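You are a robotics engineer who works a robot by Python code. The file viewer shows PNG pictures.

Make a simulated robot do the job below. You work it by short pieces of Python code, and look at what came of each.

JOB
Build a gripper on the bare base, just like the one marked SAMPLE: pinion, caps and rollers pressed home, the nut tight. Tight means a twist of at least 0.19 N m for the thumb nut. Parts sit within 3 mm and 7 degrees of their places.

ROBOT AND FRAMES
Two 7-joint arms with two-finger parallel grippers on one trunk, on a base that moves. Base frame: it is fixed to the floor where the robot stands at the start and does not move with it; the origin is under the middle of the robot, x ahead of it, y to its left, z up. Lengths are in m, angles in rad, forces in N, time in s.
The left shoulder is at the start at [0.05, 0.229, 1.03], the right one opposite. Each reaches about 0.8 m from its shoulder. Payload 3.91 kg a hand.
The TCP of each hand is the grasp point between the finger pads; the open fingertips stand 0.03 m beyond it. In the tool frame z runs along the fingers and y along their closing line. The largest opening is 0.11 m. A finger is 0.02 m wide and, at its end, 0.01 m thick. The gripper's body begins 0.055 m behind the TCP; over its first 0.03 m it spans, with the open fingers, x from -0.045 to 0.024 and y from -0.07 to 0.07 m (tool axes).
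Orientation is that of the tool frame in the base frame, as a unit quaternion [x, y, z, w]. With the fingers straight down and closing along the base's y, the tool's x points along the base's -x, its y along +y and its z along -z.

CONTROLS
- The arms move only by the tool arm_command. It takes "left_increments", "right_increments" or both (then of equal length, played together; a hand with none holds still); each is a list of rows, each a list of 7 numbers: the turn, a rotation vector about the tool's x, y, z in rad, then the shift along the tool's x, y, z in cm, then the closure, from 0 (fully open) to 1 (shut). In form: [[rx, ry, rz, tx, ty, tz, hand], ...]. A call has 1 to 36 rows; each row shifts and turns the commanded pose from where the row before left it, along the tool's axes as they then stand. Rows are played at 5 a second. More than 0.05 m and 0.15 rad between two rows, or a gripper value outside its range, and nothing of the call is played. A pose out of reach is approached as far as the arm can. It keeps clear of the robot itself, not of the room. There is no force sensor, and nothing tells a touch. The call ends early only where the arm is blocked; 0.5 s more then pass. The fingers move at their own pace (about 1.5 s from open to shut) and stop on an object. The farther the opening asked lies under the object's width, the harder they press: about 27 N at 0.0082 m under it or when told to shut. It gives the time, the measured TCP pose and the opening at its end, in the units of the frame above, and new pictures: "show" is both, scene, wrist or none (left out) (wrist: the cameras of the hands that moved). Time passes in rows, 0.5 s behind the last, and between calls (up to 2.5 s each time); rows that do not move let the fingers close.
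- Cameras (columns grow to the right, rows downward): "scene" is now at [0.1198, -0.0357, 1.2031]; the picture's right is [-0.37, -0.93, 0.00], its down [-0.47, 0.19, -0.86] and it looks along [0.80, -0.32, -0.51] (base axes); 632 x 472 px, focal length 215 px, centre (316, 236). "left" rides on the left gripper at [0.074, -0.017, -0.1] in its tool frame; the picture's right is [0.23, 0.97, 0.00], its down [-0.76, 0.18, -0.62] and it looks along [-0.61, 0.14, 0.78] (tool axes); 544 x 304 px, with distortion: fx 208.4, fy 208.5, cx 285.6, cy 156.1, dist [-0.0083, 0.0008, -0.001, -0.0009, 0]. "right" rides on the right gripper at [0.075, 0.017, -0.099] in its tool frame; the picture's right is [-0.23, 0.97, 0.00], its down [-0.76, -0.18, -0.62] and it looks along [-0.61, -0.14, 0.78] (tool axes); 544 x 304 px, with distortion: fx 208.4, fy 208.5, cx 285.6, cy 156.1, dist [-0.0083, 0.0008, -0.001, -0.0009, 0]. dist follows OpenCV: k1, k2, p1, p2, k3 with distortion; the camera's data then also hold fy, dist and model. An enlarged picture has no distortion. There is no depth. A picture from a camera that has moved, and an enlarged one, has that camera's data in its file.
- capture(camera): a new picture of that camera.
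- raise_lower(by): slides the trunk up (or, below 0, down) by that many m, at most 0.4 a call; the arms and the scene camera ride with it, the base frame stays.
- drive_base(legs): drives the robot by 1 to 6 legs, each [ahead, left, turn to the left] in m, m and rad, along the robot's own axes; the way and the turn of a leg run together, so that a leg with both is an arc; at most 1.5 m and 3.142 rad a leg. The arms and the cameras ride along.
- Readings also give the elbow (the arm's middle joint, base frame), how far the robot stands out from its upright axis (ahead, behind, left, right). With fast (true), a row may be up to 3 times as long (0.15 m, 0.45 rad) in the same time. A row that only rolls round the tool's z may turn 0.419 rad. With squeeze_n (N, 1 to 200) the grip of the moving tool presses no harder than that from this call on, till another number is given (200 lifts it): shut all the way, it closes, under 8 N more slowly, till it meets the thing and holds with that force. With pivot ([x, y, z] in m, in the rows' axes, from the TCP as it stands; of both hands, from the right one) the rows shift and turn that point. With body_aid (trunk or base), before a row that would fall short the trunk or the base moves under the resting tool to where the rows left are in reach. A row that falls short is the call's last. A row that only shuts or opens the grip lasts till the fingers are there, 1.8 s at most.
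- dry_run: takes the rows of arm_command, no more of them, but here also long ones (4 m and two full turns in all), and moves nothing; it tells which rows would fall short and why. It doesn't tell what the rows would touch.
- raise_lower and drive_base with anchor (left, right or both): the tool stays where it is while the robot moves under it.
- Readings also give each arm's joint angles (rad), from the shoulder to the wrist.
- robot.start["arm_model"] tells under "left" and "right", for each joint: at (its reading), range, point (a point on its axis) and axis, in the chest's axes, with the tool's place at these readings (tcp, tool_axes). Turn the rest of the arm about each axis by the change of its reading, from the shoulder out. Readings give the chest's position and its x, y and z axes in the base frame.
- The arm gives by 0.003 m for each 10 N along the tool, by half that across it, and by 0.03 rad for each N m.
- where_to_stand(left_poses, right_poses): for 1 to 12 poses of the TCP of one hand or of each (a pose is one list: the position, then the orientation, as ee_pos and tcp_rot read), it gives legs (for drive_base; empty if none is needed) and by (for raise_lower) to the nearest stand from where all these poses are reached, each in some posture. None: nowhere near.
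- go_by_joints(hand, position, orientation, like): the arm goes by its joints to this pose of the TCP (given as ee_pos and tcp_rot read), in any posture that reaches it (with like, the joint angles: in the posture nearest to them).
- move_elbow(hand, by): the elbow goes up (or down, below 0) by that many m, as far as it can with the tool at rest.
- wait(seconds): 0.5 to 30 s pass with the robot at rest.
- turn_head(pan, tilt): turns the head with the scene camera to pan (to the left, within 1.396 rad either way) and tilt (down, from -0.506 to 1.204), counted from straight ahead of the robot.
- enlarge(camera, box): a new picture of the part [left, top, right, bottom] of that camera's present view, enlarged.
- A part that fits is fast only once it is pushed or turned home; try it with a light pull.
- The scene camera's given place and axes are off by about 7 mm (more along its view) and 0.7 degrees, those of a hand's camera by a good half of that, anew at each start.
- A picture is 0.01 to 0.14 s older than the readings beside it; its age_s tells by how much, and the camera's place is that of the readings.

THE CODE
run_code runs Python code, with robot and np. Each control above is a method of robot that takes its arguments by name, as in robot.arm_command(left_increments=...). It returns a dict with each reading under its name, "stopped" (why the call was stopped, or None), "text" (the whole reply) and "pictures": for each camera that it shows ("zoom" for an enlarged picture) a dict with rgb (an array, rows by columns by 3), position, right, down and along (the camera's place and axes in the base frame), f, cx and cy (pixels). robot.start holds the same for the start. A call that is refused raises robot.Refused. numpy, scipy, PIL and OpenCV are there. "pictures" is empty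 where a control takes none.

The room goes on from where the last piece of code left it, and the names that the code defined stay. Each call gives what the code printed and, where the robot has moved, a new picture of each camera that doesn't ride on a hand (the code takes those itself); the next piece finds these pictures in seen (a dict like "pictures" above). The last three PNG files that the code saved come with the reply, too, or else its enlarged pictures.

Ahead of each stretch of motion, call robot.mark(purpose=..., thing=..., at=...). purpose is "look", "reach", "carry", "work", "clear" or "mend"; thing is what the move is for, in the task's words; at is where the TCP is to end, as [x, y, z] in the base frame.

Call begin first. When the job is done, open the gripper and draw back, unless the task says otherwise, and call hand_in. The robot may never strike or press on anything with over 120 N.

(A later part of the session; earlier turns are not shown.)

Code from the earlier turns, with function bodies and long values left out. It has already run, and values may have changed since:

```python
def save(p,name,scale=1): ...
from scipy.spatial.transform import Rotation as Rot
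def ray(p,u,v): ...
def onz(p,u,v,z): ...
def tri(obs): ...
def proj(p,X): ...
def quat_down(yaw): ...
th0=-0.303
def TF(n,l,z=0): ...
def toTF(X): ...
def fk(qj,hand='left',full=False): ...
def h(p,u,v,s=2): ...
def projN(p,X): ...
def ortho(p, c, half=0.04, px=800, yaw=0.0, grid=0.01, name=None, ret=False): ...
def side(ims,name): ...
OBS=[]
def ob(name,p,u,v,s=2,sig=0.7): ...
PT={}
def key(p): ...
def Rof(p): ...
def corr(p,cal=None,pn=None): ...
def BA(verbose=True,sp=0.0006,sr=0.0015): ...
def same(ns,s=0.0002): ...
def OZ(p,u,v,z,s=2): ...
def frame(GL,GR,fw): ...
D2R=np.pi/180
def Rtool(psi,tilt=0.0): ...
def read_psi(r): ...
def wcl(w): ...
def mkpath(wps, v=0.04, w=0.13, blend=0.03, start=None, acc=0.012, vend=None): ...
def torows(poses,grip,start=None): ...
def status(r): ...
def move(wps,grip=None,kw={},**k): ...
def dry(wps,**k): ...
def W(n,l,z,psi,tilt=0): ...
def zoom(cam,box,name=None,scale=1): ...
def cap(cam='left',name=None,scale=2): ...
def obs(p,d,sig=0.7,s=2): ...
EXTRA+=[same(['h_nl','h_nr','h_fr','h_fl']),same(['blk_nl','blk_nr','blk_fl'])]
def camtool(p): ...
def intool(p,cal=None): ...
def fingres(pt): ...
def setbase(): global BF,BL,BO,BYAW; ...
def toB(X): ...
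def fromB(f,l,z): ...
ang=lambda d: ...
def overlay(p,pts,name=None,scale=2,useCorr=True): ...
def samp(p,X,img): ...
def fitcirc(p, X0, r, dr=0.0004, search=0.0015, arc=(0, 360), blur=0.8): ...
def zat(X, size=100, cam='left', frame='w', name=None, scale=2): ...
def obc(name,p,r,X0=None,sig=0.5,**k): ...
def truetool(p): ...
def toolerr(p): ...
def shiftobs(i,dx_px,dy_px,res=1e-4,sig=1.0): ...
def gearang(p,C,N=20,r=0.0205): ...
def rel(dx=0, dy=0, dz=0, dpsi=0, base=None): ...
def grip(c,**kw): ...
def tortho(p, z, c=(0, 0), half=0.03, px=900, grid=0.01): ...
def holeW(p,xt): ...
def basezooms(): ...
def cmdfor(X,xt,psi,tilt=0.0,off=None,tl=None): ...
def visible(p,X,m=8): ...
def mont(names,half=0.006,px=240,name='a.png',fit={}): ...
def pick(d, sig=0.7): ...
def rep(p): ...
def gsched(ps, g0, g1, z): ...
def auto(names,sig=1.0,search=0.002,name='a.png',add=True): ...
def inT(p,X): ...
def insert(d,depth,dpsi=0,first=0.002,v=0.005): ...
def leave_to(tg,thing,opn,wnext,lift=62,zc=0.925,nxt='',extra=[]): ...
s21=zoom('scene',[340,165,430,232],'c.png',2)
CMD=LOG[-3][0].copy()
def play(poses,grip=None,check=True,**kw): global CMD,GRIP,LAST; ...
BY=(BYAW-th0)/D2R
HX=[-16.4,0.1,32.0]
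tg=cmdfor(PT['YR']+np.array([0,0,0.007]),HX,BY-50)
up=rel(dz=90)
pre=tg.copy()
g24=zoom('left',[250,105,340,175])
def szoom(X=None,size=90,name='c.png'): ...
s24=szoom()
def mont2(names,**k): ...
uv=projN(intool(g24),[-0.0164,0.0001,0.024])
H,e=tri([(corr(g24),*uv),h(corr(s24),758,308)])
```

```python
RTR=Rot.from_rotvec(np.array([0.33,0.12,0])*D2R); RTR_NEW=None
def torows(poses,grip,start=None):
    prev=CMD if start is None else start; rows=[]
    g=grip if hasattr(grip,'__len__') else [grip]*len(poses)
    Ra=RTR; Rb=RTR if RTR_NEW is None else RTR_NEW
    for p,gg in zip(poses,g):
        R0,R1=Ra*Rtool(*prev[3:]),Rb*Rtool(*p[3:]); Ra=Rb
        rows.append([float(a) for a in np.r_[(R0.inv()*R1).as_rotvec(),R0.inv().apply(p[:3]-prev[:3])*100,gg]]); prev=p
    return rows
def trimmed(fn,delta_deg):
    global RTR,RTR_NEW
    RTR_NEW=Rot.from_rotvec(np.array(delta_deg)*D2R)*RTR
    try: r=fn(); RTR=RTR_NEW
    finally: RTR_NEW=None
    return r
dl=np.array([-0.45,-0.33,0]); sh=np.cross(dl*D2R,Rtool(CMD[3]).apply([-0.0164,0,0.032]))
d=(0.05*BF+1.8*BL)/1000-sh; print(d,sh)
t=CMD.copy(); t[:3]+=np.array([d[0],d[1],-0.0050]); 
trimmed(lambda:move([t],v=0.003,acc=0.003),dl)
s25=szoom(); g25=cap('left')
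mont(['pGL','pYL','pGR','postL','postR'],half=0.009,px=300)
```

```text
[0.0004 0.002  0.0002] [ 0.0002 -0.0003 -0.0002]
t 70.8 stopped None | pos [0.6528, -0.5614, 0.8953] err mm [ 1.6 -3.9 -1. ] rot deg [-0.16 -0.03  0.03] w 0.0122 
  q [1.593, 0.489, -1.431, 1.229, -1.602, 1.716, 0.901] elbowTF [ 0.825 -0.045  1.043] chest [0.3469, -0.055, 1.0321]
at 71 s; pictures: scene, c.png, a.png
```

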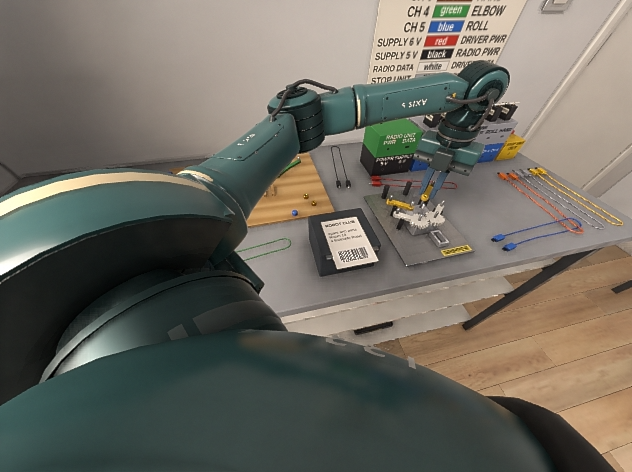

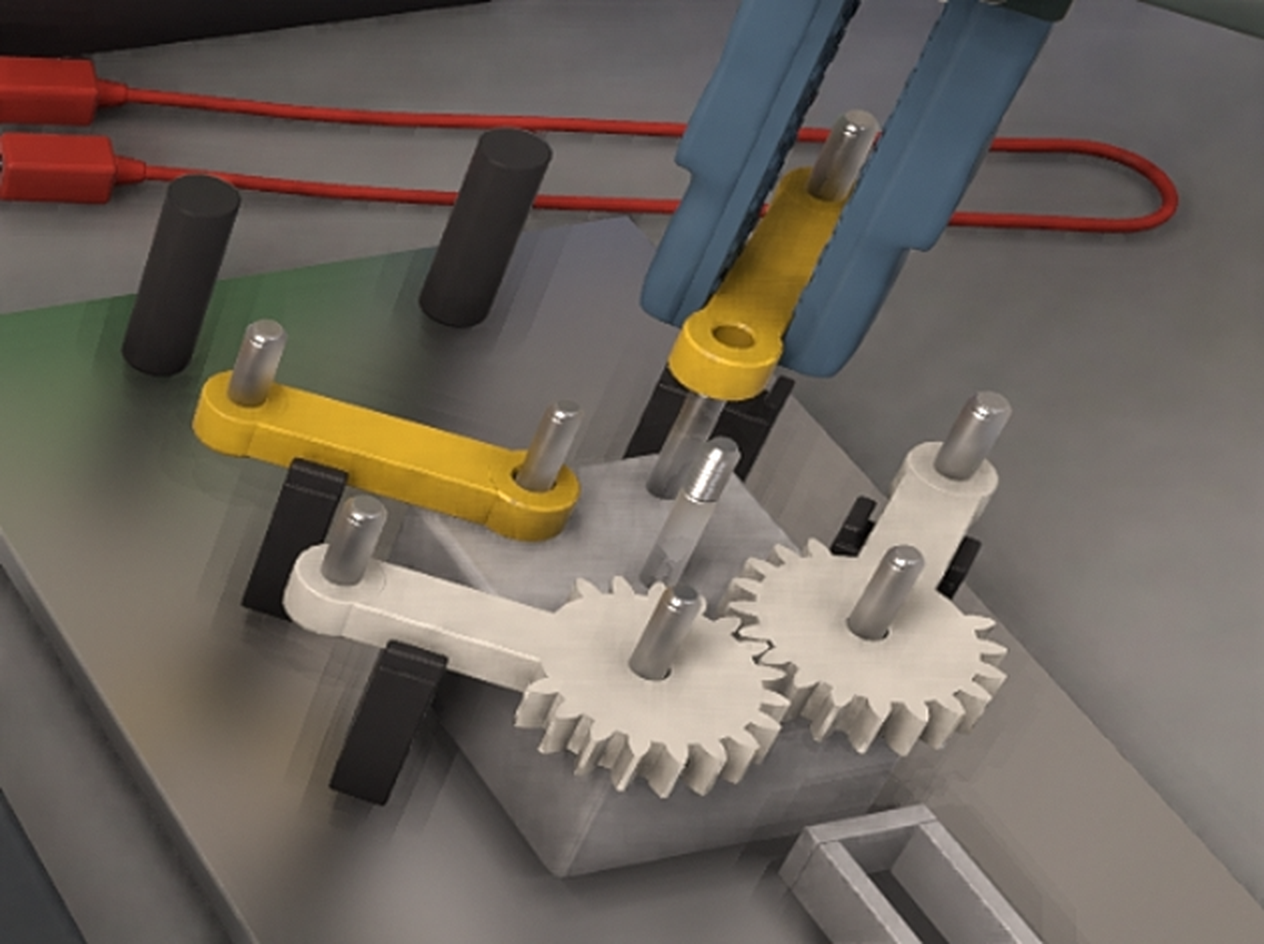

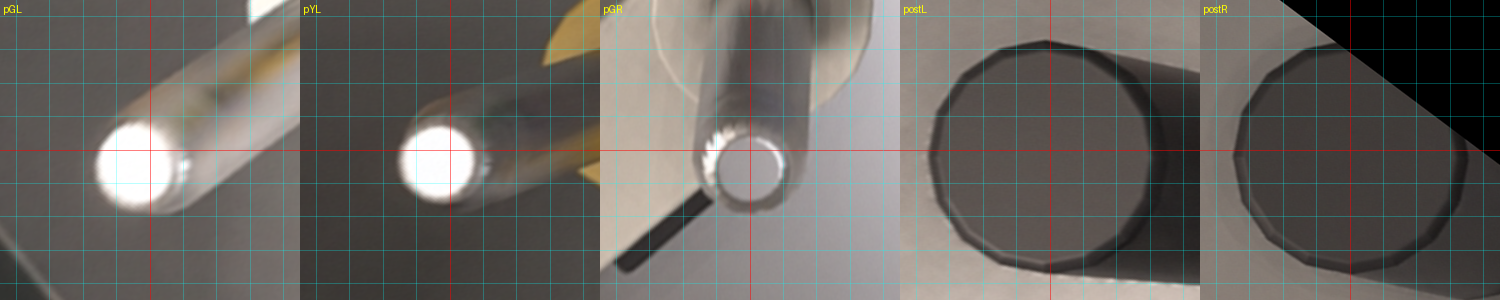

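```python
pick(dict(pGL=(137,164),pYL=(439,161),pGR=(749,169),postL=(1044,156),postR=(1348,157)),0.7)
obs(s25,dict(YL=(567,408),screw=(724,446),GL=(684,593),GR=(905,554),postL=(203,197),postR=(515,150),pGL=(366,507),pYL=(266,330),pGR=(991,401)))
sd=BA(False); setbase(); rep(g25)
uv=projN(intool(g24),[-0.0164,0.0001,0.024]); g25z=dict(g24); 
for k in ('position','right','down','along'): g25z[k]=g25[k]
H,e=tri([(corr(g25z),*uv),h(corr(s25),734,336)]); print('hole top by two views',toB(H),inT(g25,H),e)
H1=holeW(g25,[-16.4,0.1,24]); print('one view',toB(H1),'YR',toB(PT['YR']))
d=PT['YR']-(H+H1)/2; print(d*1000)
if np.linalg.norm(d[:2])<0.0009:
    insert(d[:2]*0.8,((H+H1)[2]/2-0.008)-(PT['postL'][2]-0.008),first=0.0008)
    g26=zoom('left',[245,105,345,175],'a.png',2); s26=szoom()
```

```text
toolerr [ 2.22 -2.58 -0.71] [-0.2   0.24  0.01] PN [ 0.33 -0.09 -0.63  0.11 -0.8   0.63]
hole top by two views [ 46.3327 -13.9041 872.2182] [-15.8797   0.0147  23.3056] [np.float64(4.475082280448503e-05), np.float64(4.475082280440215e-05)]
one view [ 45.9309 -13.5634 871.5235] YR [ 46.089  -14.0281 862.3021]
[-0.1239 -0.2705 -9.5688]
t 72.7 stopped None | pos [0.6531, -0.5606, 0.8711] err mm [ 2.  -2.9  0.5] rot deg [-0.1   0.06  0.03] w 0.0122 
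  q [1.552, 0.494, -1.445, 1.241, -1.625, 1.67, 0.906] elbowTF [ 0.828 -0.044  1.029] chest [0.3469, -0.0551, 1.0321]
at 73 s; pictures: scene, a.png, c.png
```

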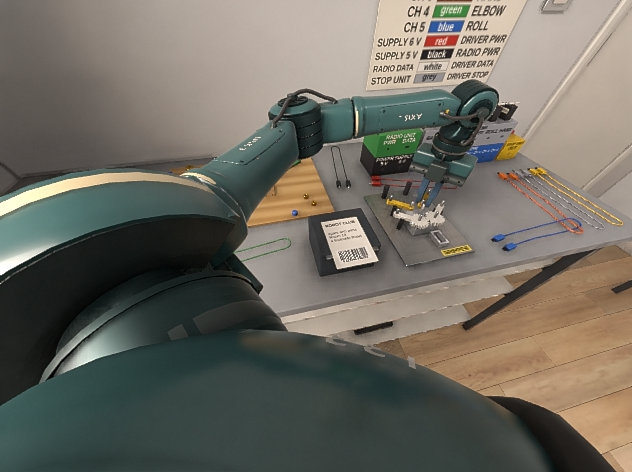

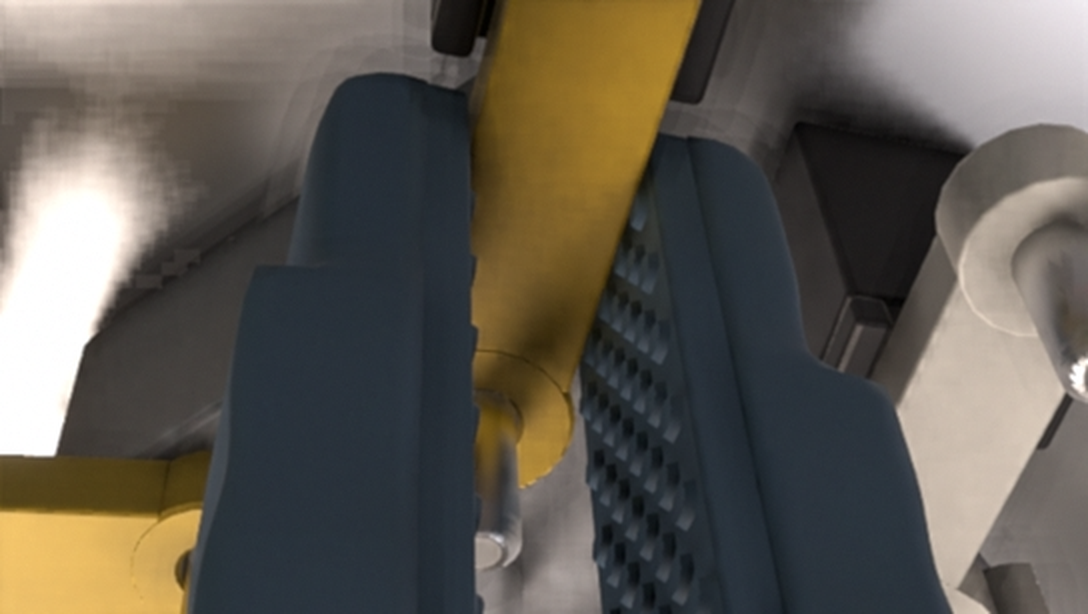

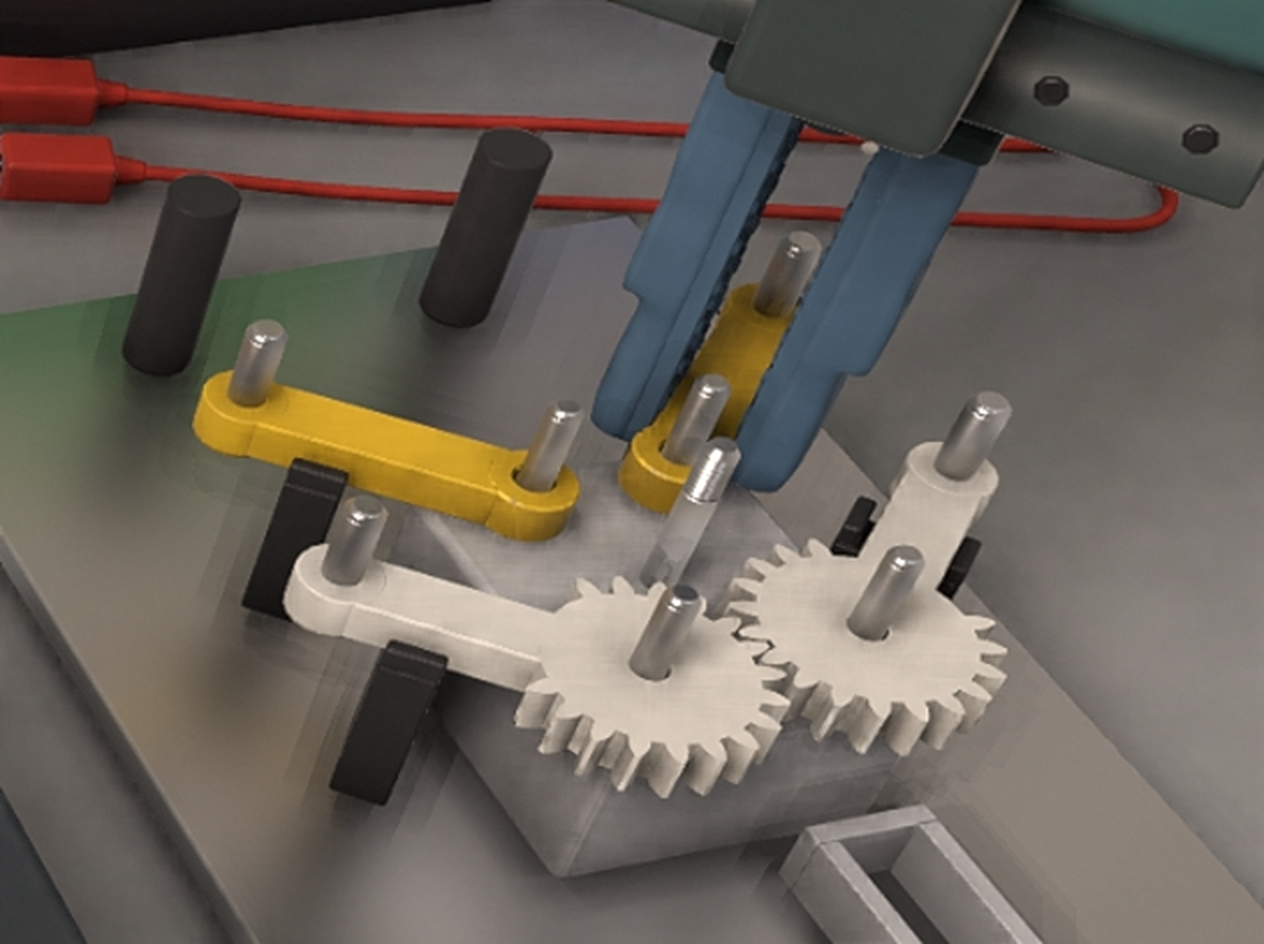

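```python
a,b=PT['grnend'],PT['grnmid']; ag=ang(b-a); print(ag,np.linalg.norm(b-a))
OFFP=np.array([0.0026,-0.0018,-0.0003])
tg=cmdfor((a+b)/2+np.array([0,0,0.018]),[0,0,30],ag,off=OFFP,tl=np.zeros(3))
leave_to(tg,'second yellow link',0.019,0.024,nxt='green finger')
l27=cap('left','b.png'); s27=szoom()
auto(['grnend','grnmid','redend','redmid','sp3'],search=0.003)
```

```text
-42.41045700978545 0.04626233788282993
t 73.3 stopped None | pos [0.6532, -0.5605, 0.871] err mm [ 2.1 -2.8  0.4] rot deg [-0.1   0.06  0.03] w 0.0194 
  q [1.552, 0.494, -1.445, 1.241, -1.625, 1.67, 0.906] elbowTF [ 0.828 -0.044  1.029] chest [0.3469, -0.055, 1.0321]
17 rows: every row is in reach
t 77.1 stopped None | pos [0.9954, -0.3284, 0.8622] err mm [ 1.2 -2.4 -2.5] rot deg [ 0.04 -0.16  0.18] w 0.0241 
  q [1.456, 1.379, -1.367, 1.346, -1.613, 1.655, 0.243] elbowTF [0.866 0.221 1.027] chest [0.3469, -0.055, 1.0321]
grnend score 6.2 d [ 0.41 -0.56  0.  ]
grnmid score 5.1 d [ 0.51 -0.72  0.  ]
redend score 0.8 d [ 3.09 -2.55  0.  ]
redmid score 0.8 d [-0.11  0.87  0.  ]
sp3 score 6.3 d [ 0.82 -0.06  0.  ]
at 77 s; pictures: scene, b.png, c.png, a.png
```

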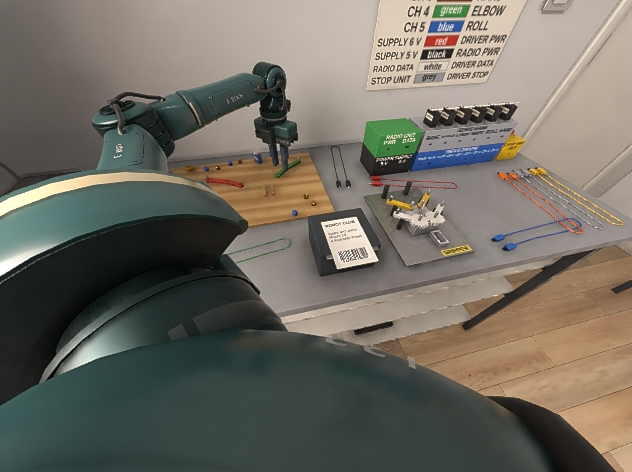

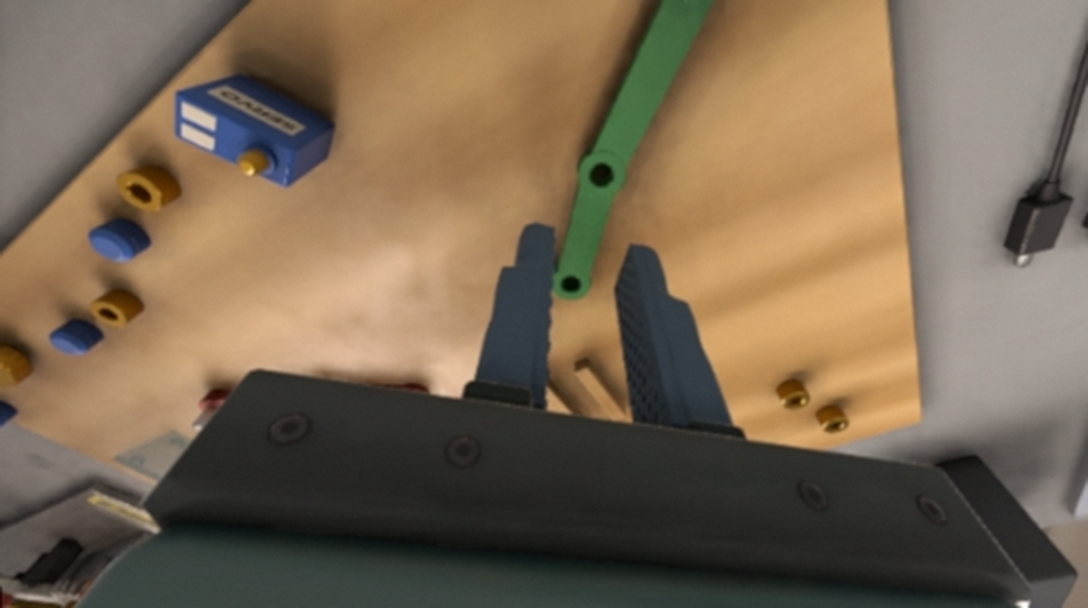

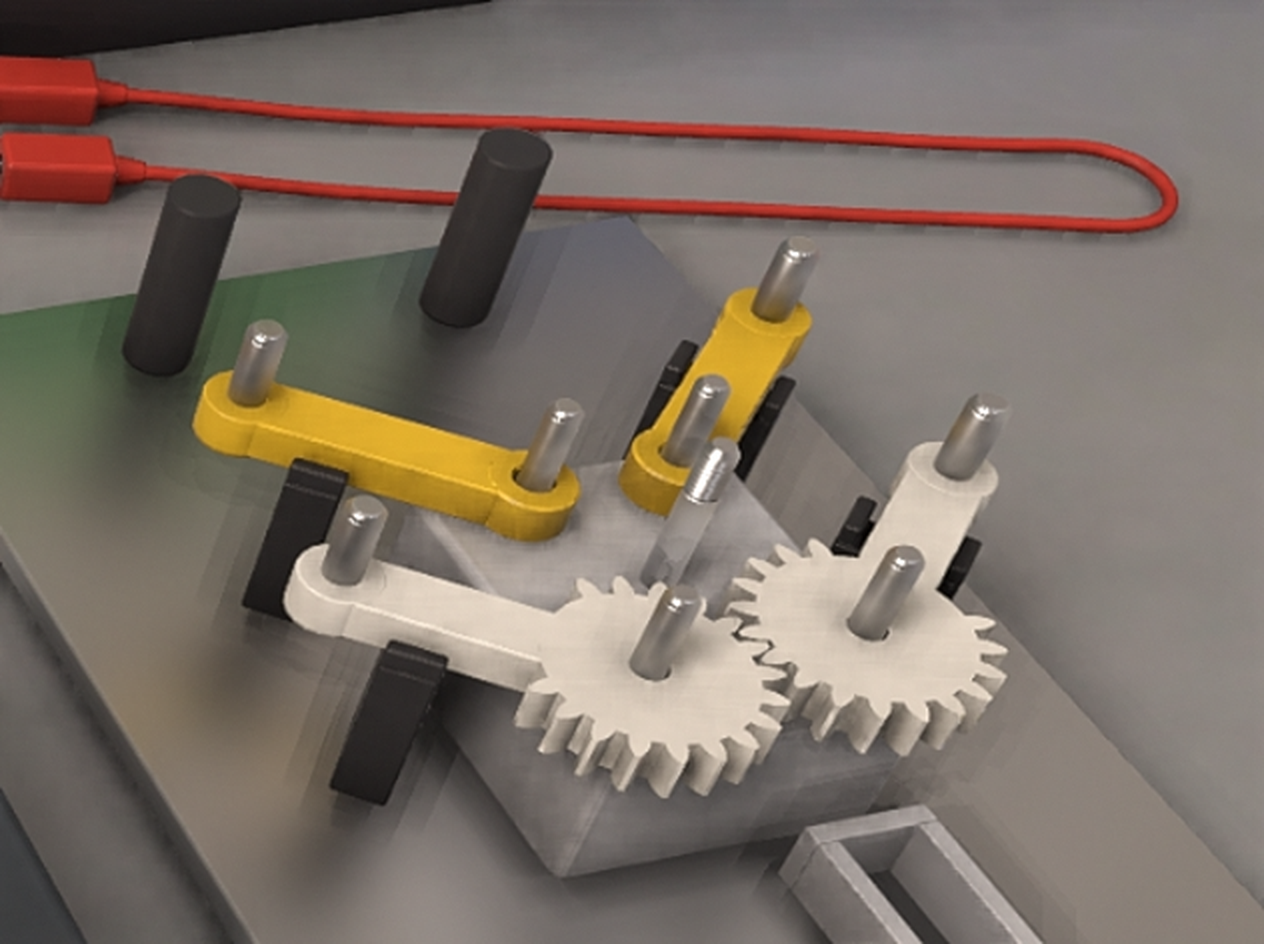

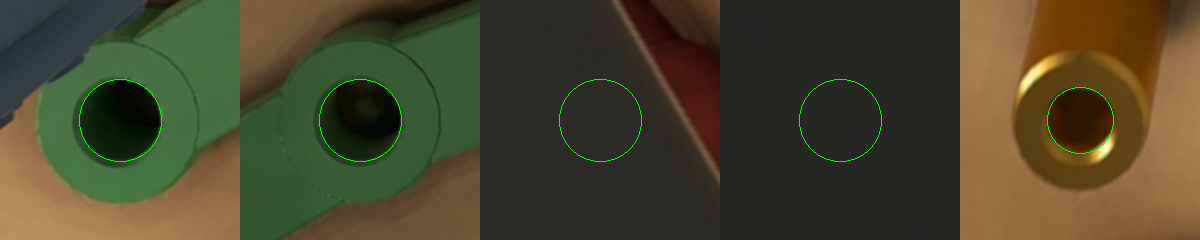

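```python
del OBS[-3:-1]
auto(['sp1','sp2','sp4'],search=0.003)
sv27=zoom('left',[75,30,185,100],'b.png',2)
obs(s27,dict(pYR=(799,247),YR=(712,383))); PT['pYR']=fromB(78,-52.3,860.9); EXTRA.append(same(['pYR','pGR'],0.0001))
sd=BA(False); rep(l27)
print(inT(l27,PT['grnend']),inT(l27,PT['grnmid']),toB(PT['pYR']))
cp27=zoom('left',[0,95,100,195],'c.png',2)
```

```text
sp1 score 7.0 d [ 0.36 -0.83  0.  ]
sp2 score 7.7 d [ 0.44 -0.96  0.  ]
sp4 score 6.8 d [0.69 0.03 0.  ]
toolerr [ 2.15 -1.25 -2.36] [-0.02  0.1   0.14] PN [-0.05  0.35  0.23  0.1   0.32  1.59]
[-22.2499  -0.2579  46.1432] [24.1714 -0.1886 46.0311] [ 77.8996 -52.002  861.026 ]
at 77 s; pictures: a.png, b.png, c.png
```

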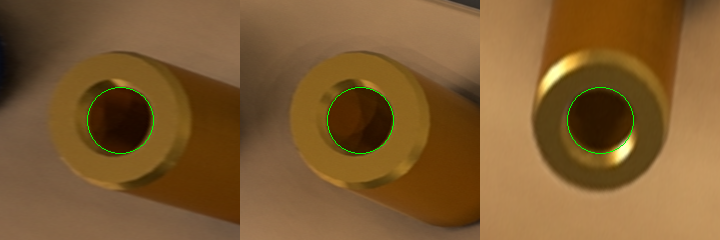

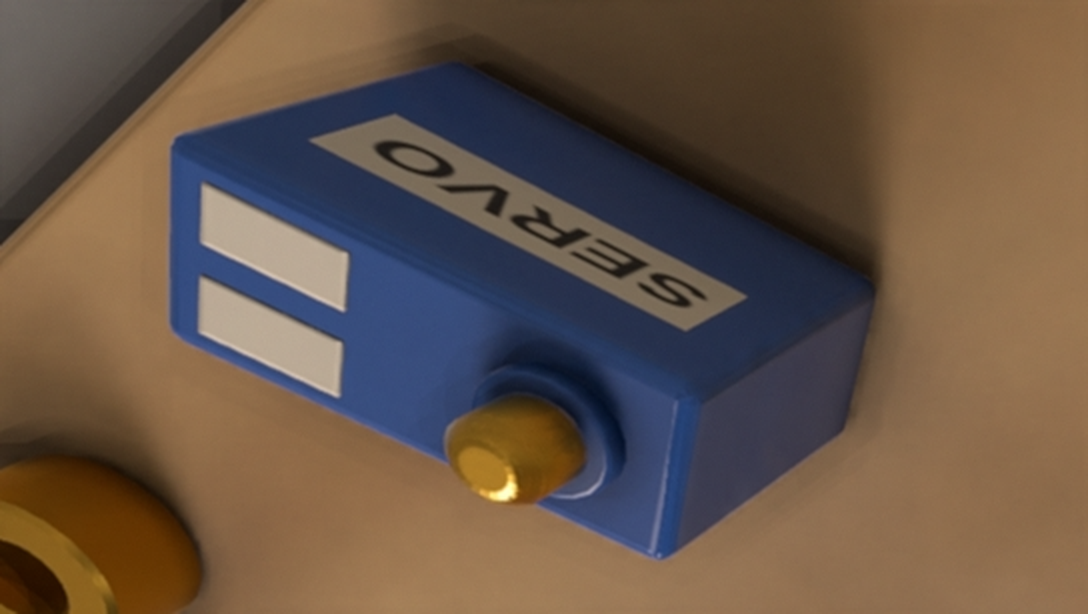

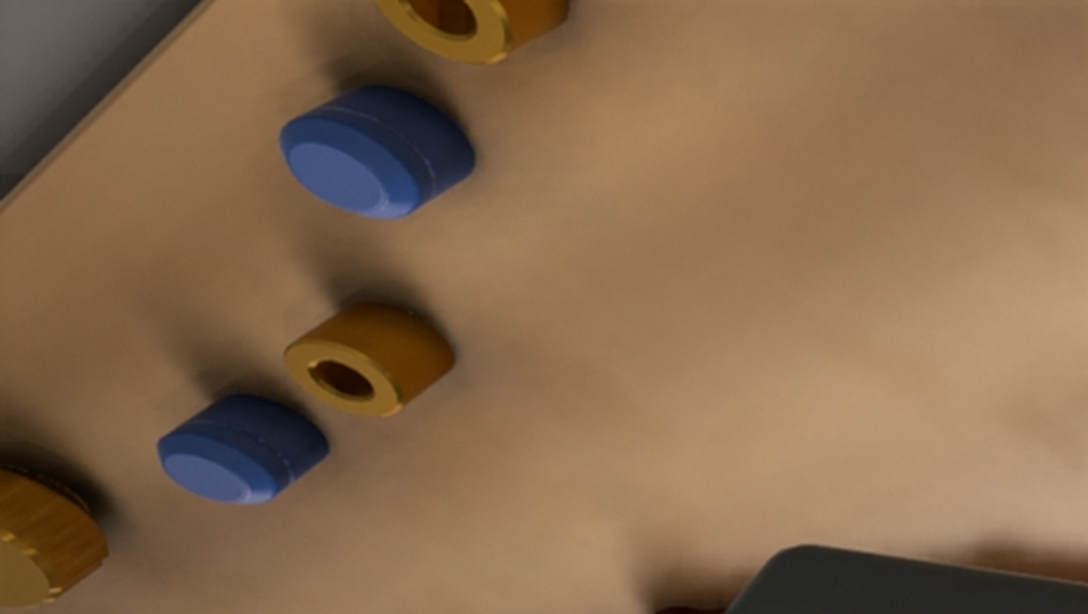

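```python
obs(cp27,dict(cap3=(335,173),cap2=(202,477)),1.0); obs(sv27,dict(servoshaft=(481,467)),0.8)
move([rel(1.0,-0.2,-22.6)],v=0.012,acc=0.005,vend=0.004)
grip(1.0,squeeze_n=15)
g28=zoom('left',[245,70,345,180],'b.png',2); g28a=zoom('left',[255,75,345,126]); g28b=zoom('left',[245,125,335,176])
X,rr,s=fitcirc(intool(g28a),[0.0232,0,0.0242],0.0041,dr=0); print(X*1000,rr,s)
side([tortho(g28,23.5,(0,0),0.04,800),tortho(g28b,23.5,(-23,0),0.016,800,grid=0.002)],'a.png')
```

```text
t 78.2 stopped None | pos [0.9967, -0.3288, 0.838] err mm [ 1.8 -2.  -4.1] rot deg [ 0.   -0.    0.18] w 0.0241 
  q [1.408, 1.375, -1.382, 1.34, -1.609, 1.593, 0.241] elbowTF [0.864 0.221 1.023] chest [0.3469, -0.055, 1.0321]
t 79.3 stopped None | pos [0.9967, -0.3289, 0.838] err mm [ 1.8 -2.1 -4.1] rot deg [ 0.   -0.    0.18] w 0.012 
  q [1.408, 1.375, -1.382, 1.34, -1.609, 1.592, 0.241] elbowTF [0.864 0.221 1.023] chest [0.3469, -0.055, 1.0321]
[22.5929 -0.2541 24.2   ] 0.0041 5.052259386431535
at 79 s; pictures: scene, b.png, a.png
```

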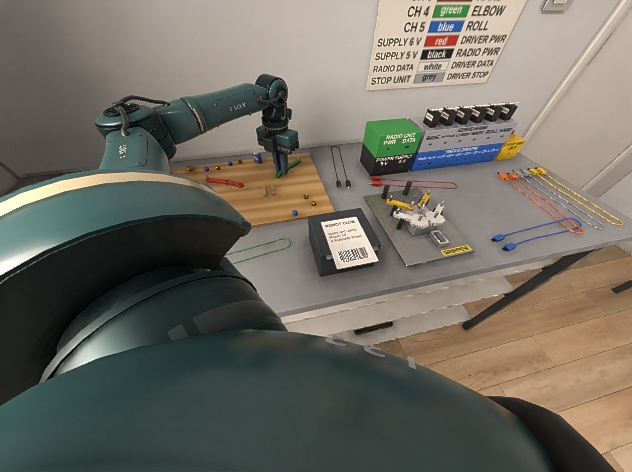

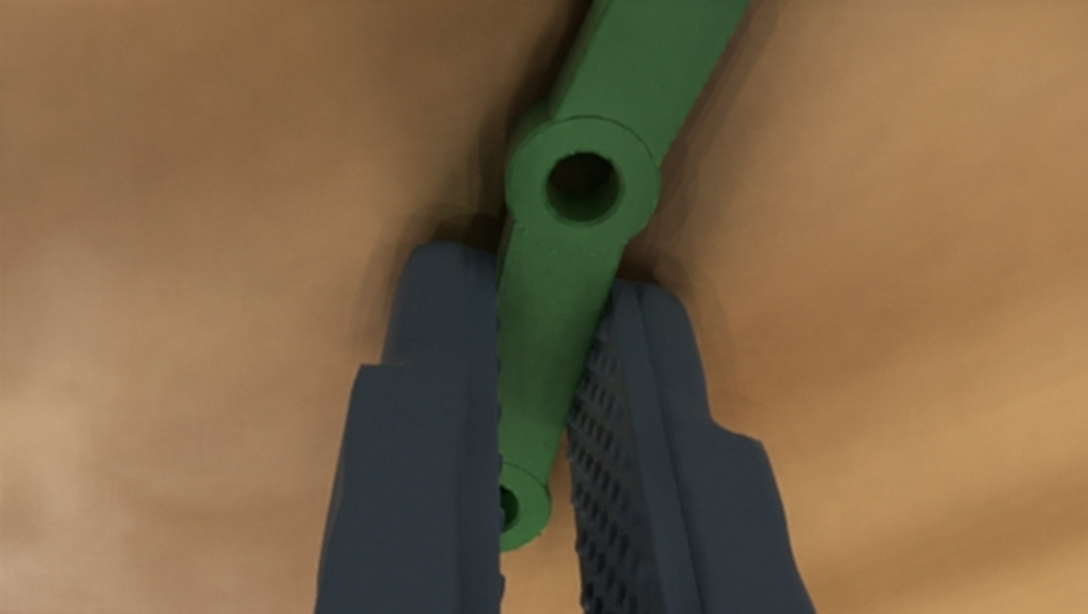

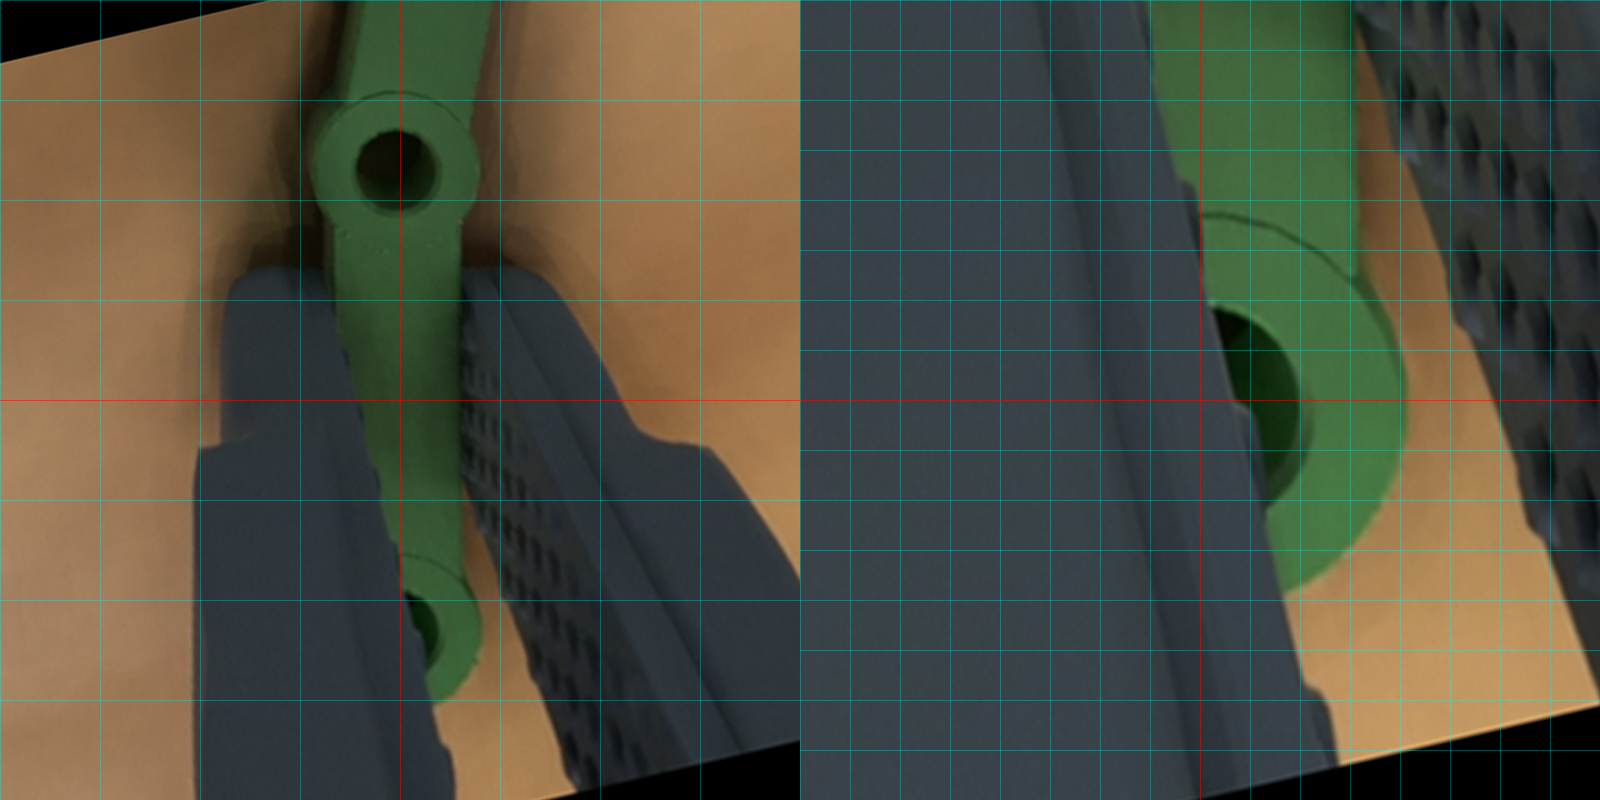

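```python
OFFB=np.array([0.0022,-0.0025,-0.0007]); TILTB=np.array([-0.1,0.15,0])*D2R
a,b=PT['pGL'],PT['pYL']; psi=ang(b-a)-0.37; print(psi)
tg=cmdfor((a+b)/2+np.array([0,0,0.005]),[-0.4,-0.05,31.5],psi)
up=rel(dz=85); pre=tg.copy(); pre[2]=0.935
robot.mark(purpose='carry',thing='green finger',at=[float(tg[0]),float(tg[1]),0.878])
move([up,pre,tg],blend=0.03,vend=0.006)
l29=cap('left','b.png'); g29=zoom('left',[255,75,345,126]); s29=szoom()
mont2(['YL','YR','GL','GR','screw','pGR','pYR','postL','postR','h_nr'],half=0.009,px=300)
X,rr,s=fitcirc(intool(g29),[0.0232,0,0.0242],0.0041,dr=0); print(X*1000,rr,s)
```

```text
-6.291251252248673
t 82.9 stopped None | pos [0.6767, -0.4814, 0.8971] err mm [ 3.4 -2.1 -1.1] rot deg [-0.27 -0.18 -0.11] w 0.012 
  q [1.59, 0.756, -1.429, 1.63, -1.553, 1.721, 1.78] elbowTF [0.865 0.034 1.04 ] chest [0.3469, -0.055, 1.0321]
[22.6366 -0.2338 24.2   ] 0.0041 5.280856694747714
at 83 s; pictures: scene, b.png, c.png, a.png
```

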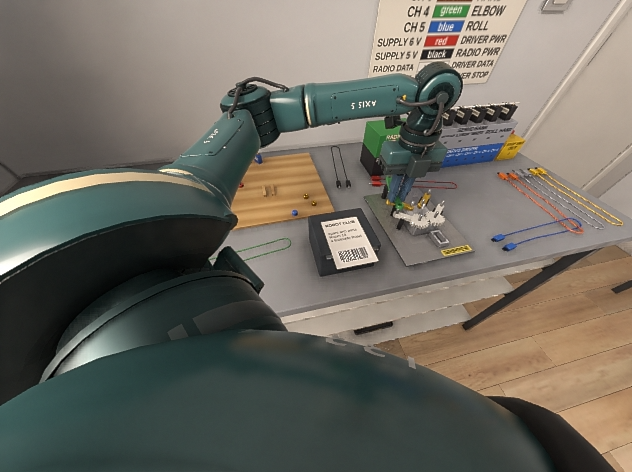

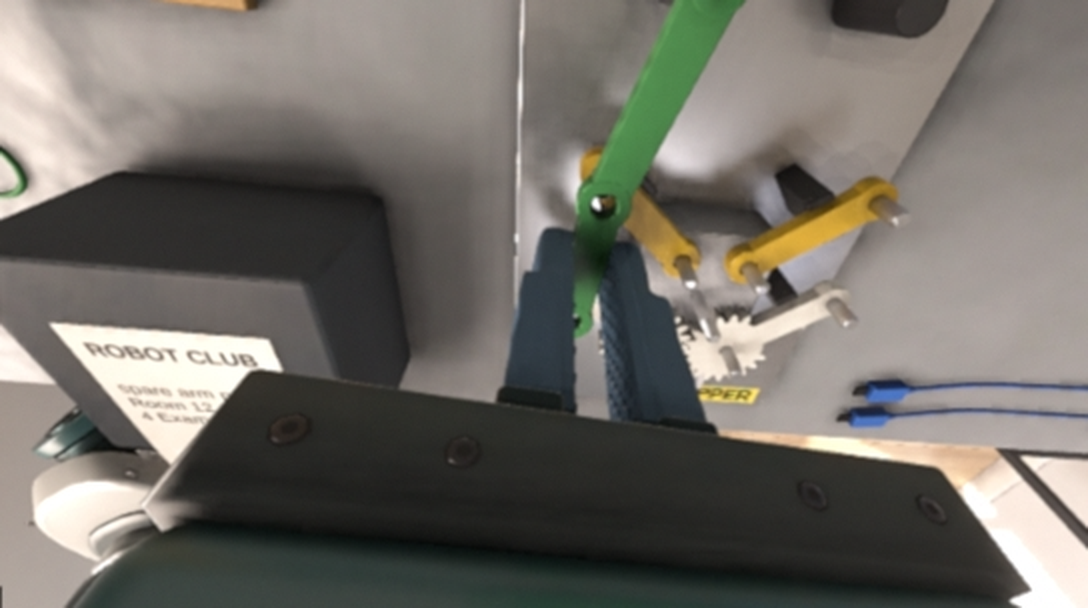

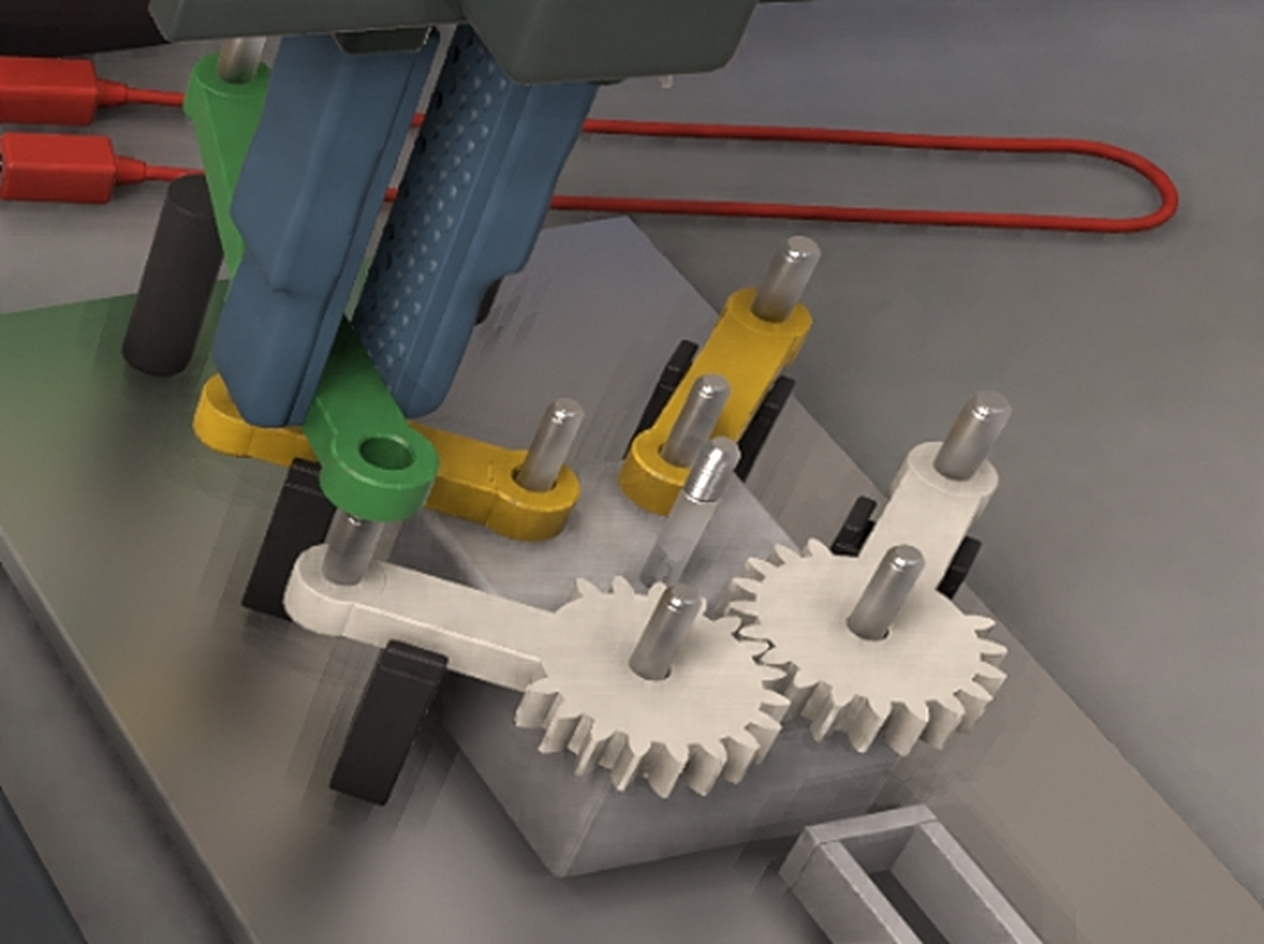

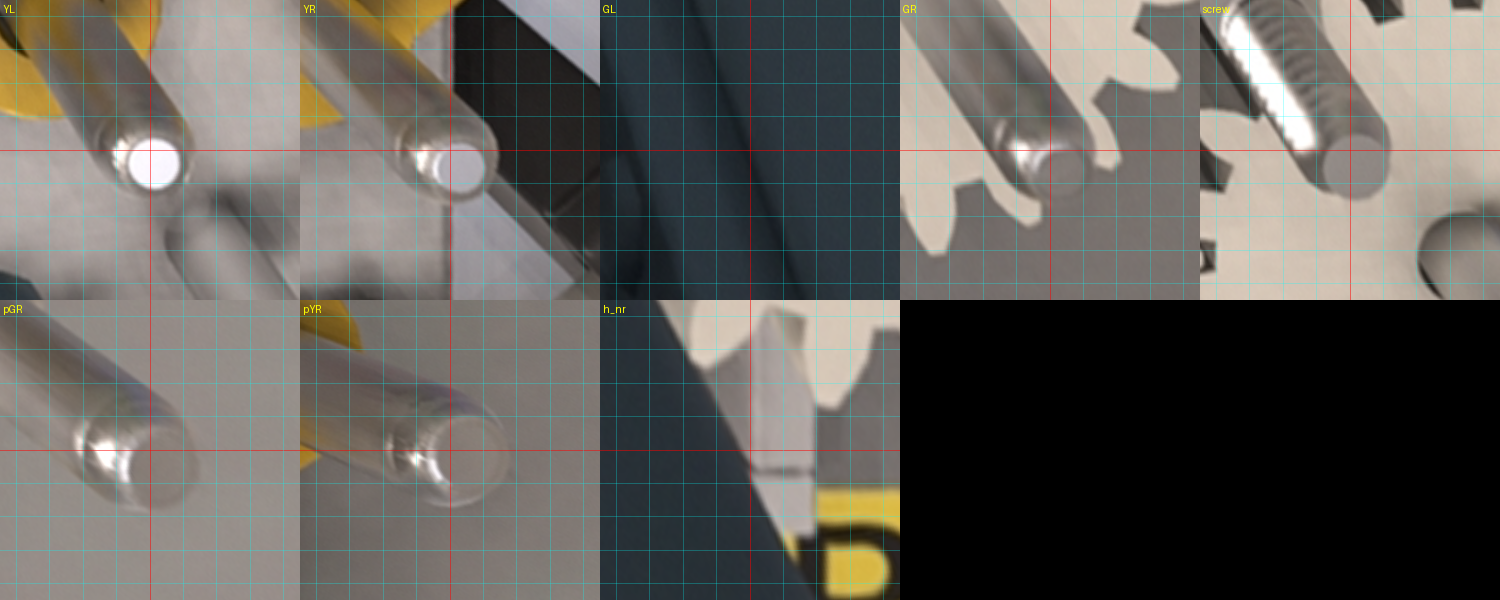

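```python
pick(dict(YL=(154,163),YR=(459,167),GR=(1058,170),screw=(1356,166)),0.6); pick(dict(pGR=(162,465),pYR=(469,453)),0.9)
SC=dict(YL=(567,407),YR=(712,383),screw=(724,446),GL=(684,593),GR=(905,554))
obs(s29,SC); obs(s29,dict(pYR=(801,247),pGR=(991,401)))
sd=BA(False); setbase(); rep(l29)
e1=PT['pGL']-holeW(l29,[-23.5,0.1,31.5]); e2=PT['pYL']-holeW(l29,[22.7,-0.2,31.5]); print(e1*1000,e2*1000)
print('scene check of end hole',toB(onz(*h(corr(s29),386,452),holeW(l29,[-23.5,0.1,23.5])[2])),toB(holeW(l29,[-23.5,0.1,23.5])),toB(PT['pGL']),toB(PT['pYR']))
d=(e1+e2)/2; depth=holeW(l29,[0,0,31.5])[2]-PT['postL'][2]; print(d,depth)
if np.linalg.norm(d[:2])<0.002:
    insert(d[:2],depth,first=min(0.003,-d[2]-0.001))
    g30=zoom('left',[245,70,345,180],'a.png',2); s30=szoom()
```

```text
toolerr [ 2.   -1.89 -1.1 ] [-0.47 -0.1  -0.08] PN [ 0.21 -0.14 -0.61  0.3  -0.63  0.34]
[-0.0499 -0.4357 -4.4284] [ 0.1205 -0.4433 -4.628 ]
scene check of end hole [ 31.5655  58.9267 873.5294] [ 32.2533  58.6823 873.5294] [ 32.3604  58.1907 861.1012] [ 78.3386 -52.5501 861.0142]
[ 0.     -0.0004 -0.0045] 0.019362861591726954
t 84.8 stopped None | pos [0.6744, -0.4827, 0.8778] err mm [ 1.  -3.  -1.1] rot deg [-0.38 -0.15 -0.  ] w 0.012 
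  q [1.559, 0.759, -1.442, 1.635, -1.578, 1.686, 1.78] elbowTF [0.863 0.032 1.03 ] chest [0.3469, -0.0551, 1.0321]
at 85 s; pictures: scene, a.png, c.png
```

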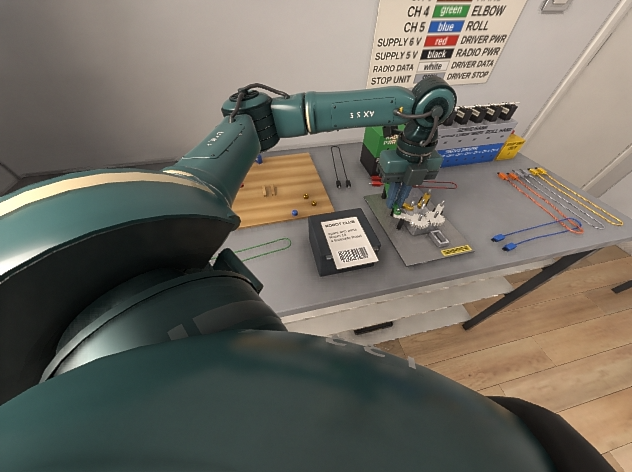

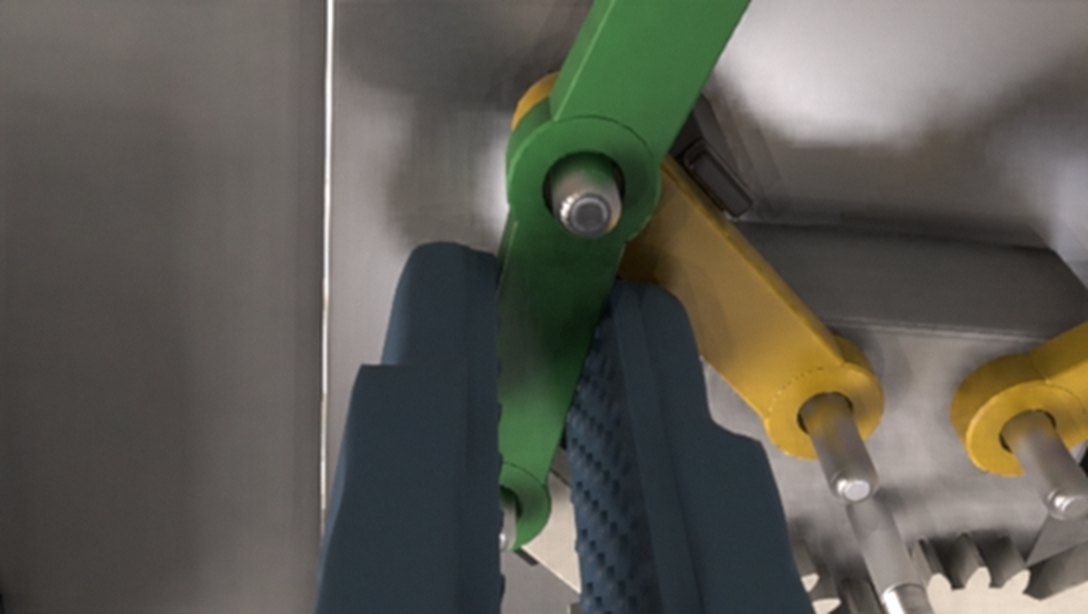

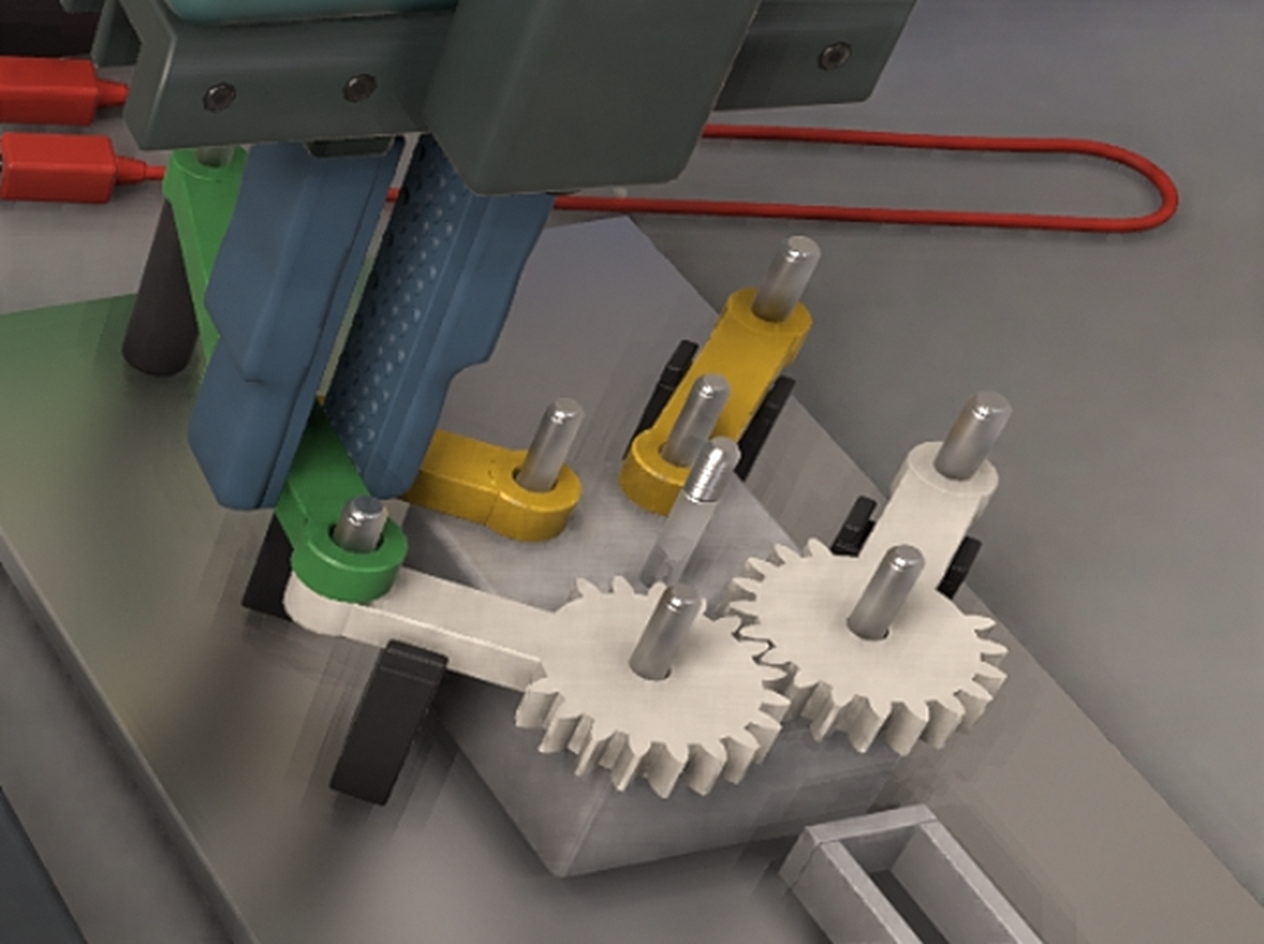

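```python
a,b=PT['redend'],PT['redmid']; ag=ang(b-a); print(ag,np.linalg.norm(b-a))
OFFP=np.array([0.0022,-0.0014,-0.002])
tg=cmdfor((a+b)/2+np.array([0,0,0.018]),[0,0,30],ag,off=OFFP,tl=np.zeros(3))
robot.mark(purpose='clear',thing='green finger',at=[float(CMD[0]),float(CMD[1]),0.93]); grip(wcl(0.019))
trimmed(lambda:leave_to(tg,'green finger',None,0.024,lift=55,nxt='red finger'),[0.22,0,0])
l31=cap('left','b.png'); s31=szoom()
auto(['redend','redmid','sp1','sp2'],search=0.003)
```

```text
57.23912173067351 0.04644417428156338
t 85.3 stopped None | pos [0.6744, -0.4827, 0.8777] err mm [ 1.  -3.  -1.2] rot deg [-0.27 -0.18 -0.14] w 0.019 
  q [1.559, 0.759, -1.442, 1.635, -1.578, 1.686, 1.78] elbowTF [0.863 0.032 1.03 ] chest [0.3469, -0.055, 1.0321]
18 rows: every row is in reach
t 89.4 stopped None | pos [1.0125, -0.1819, 0.8636] err mm [ 3.2 -2.5 -2.7] rot deg [ 0.08 -0.22 -0.  ] w 0.0243 
  q [1.494, 1.801, -1.435, 1.611, -1.555, 1.632, 1.826] elbowTF [0.802 0.336 1.039] chest [0.3462, -0.0551, 1.029]
redend score 5.9 d [-1.54 -0.43  0.  ]
redmid score 5.1 d [-1.11 -0.2   0.  ]
sp1 score 1.0 d [-1.19 -0.57  0.  ]
sp2 score 5.9 d [-0.32 -0.72  0.  ]
at 89 s; pictures: scene, b.png, c.png, a.png
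```

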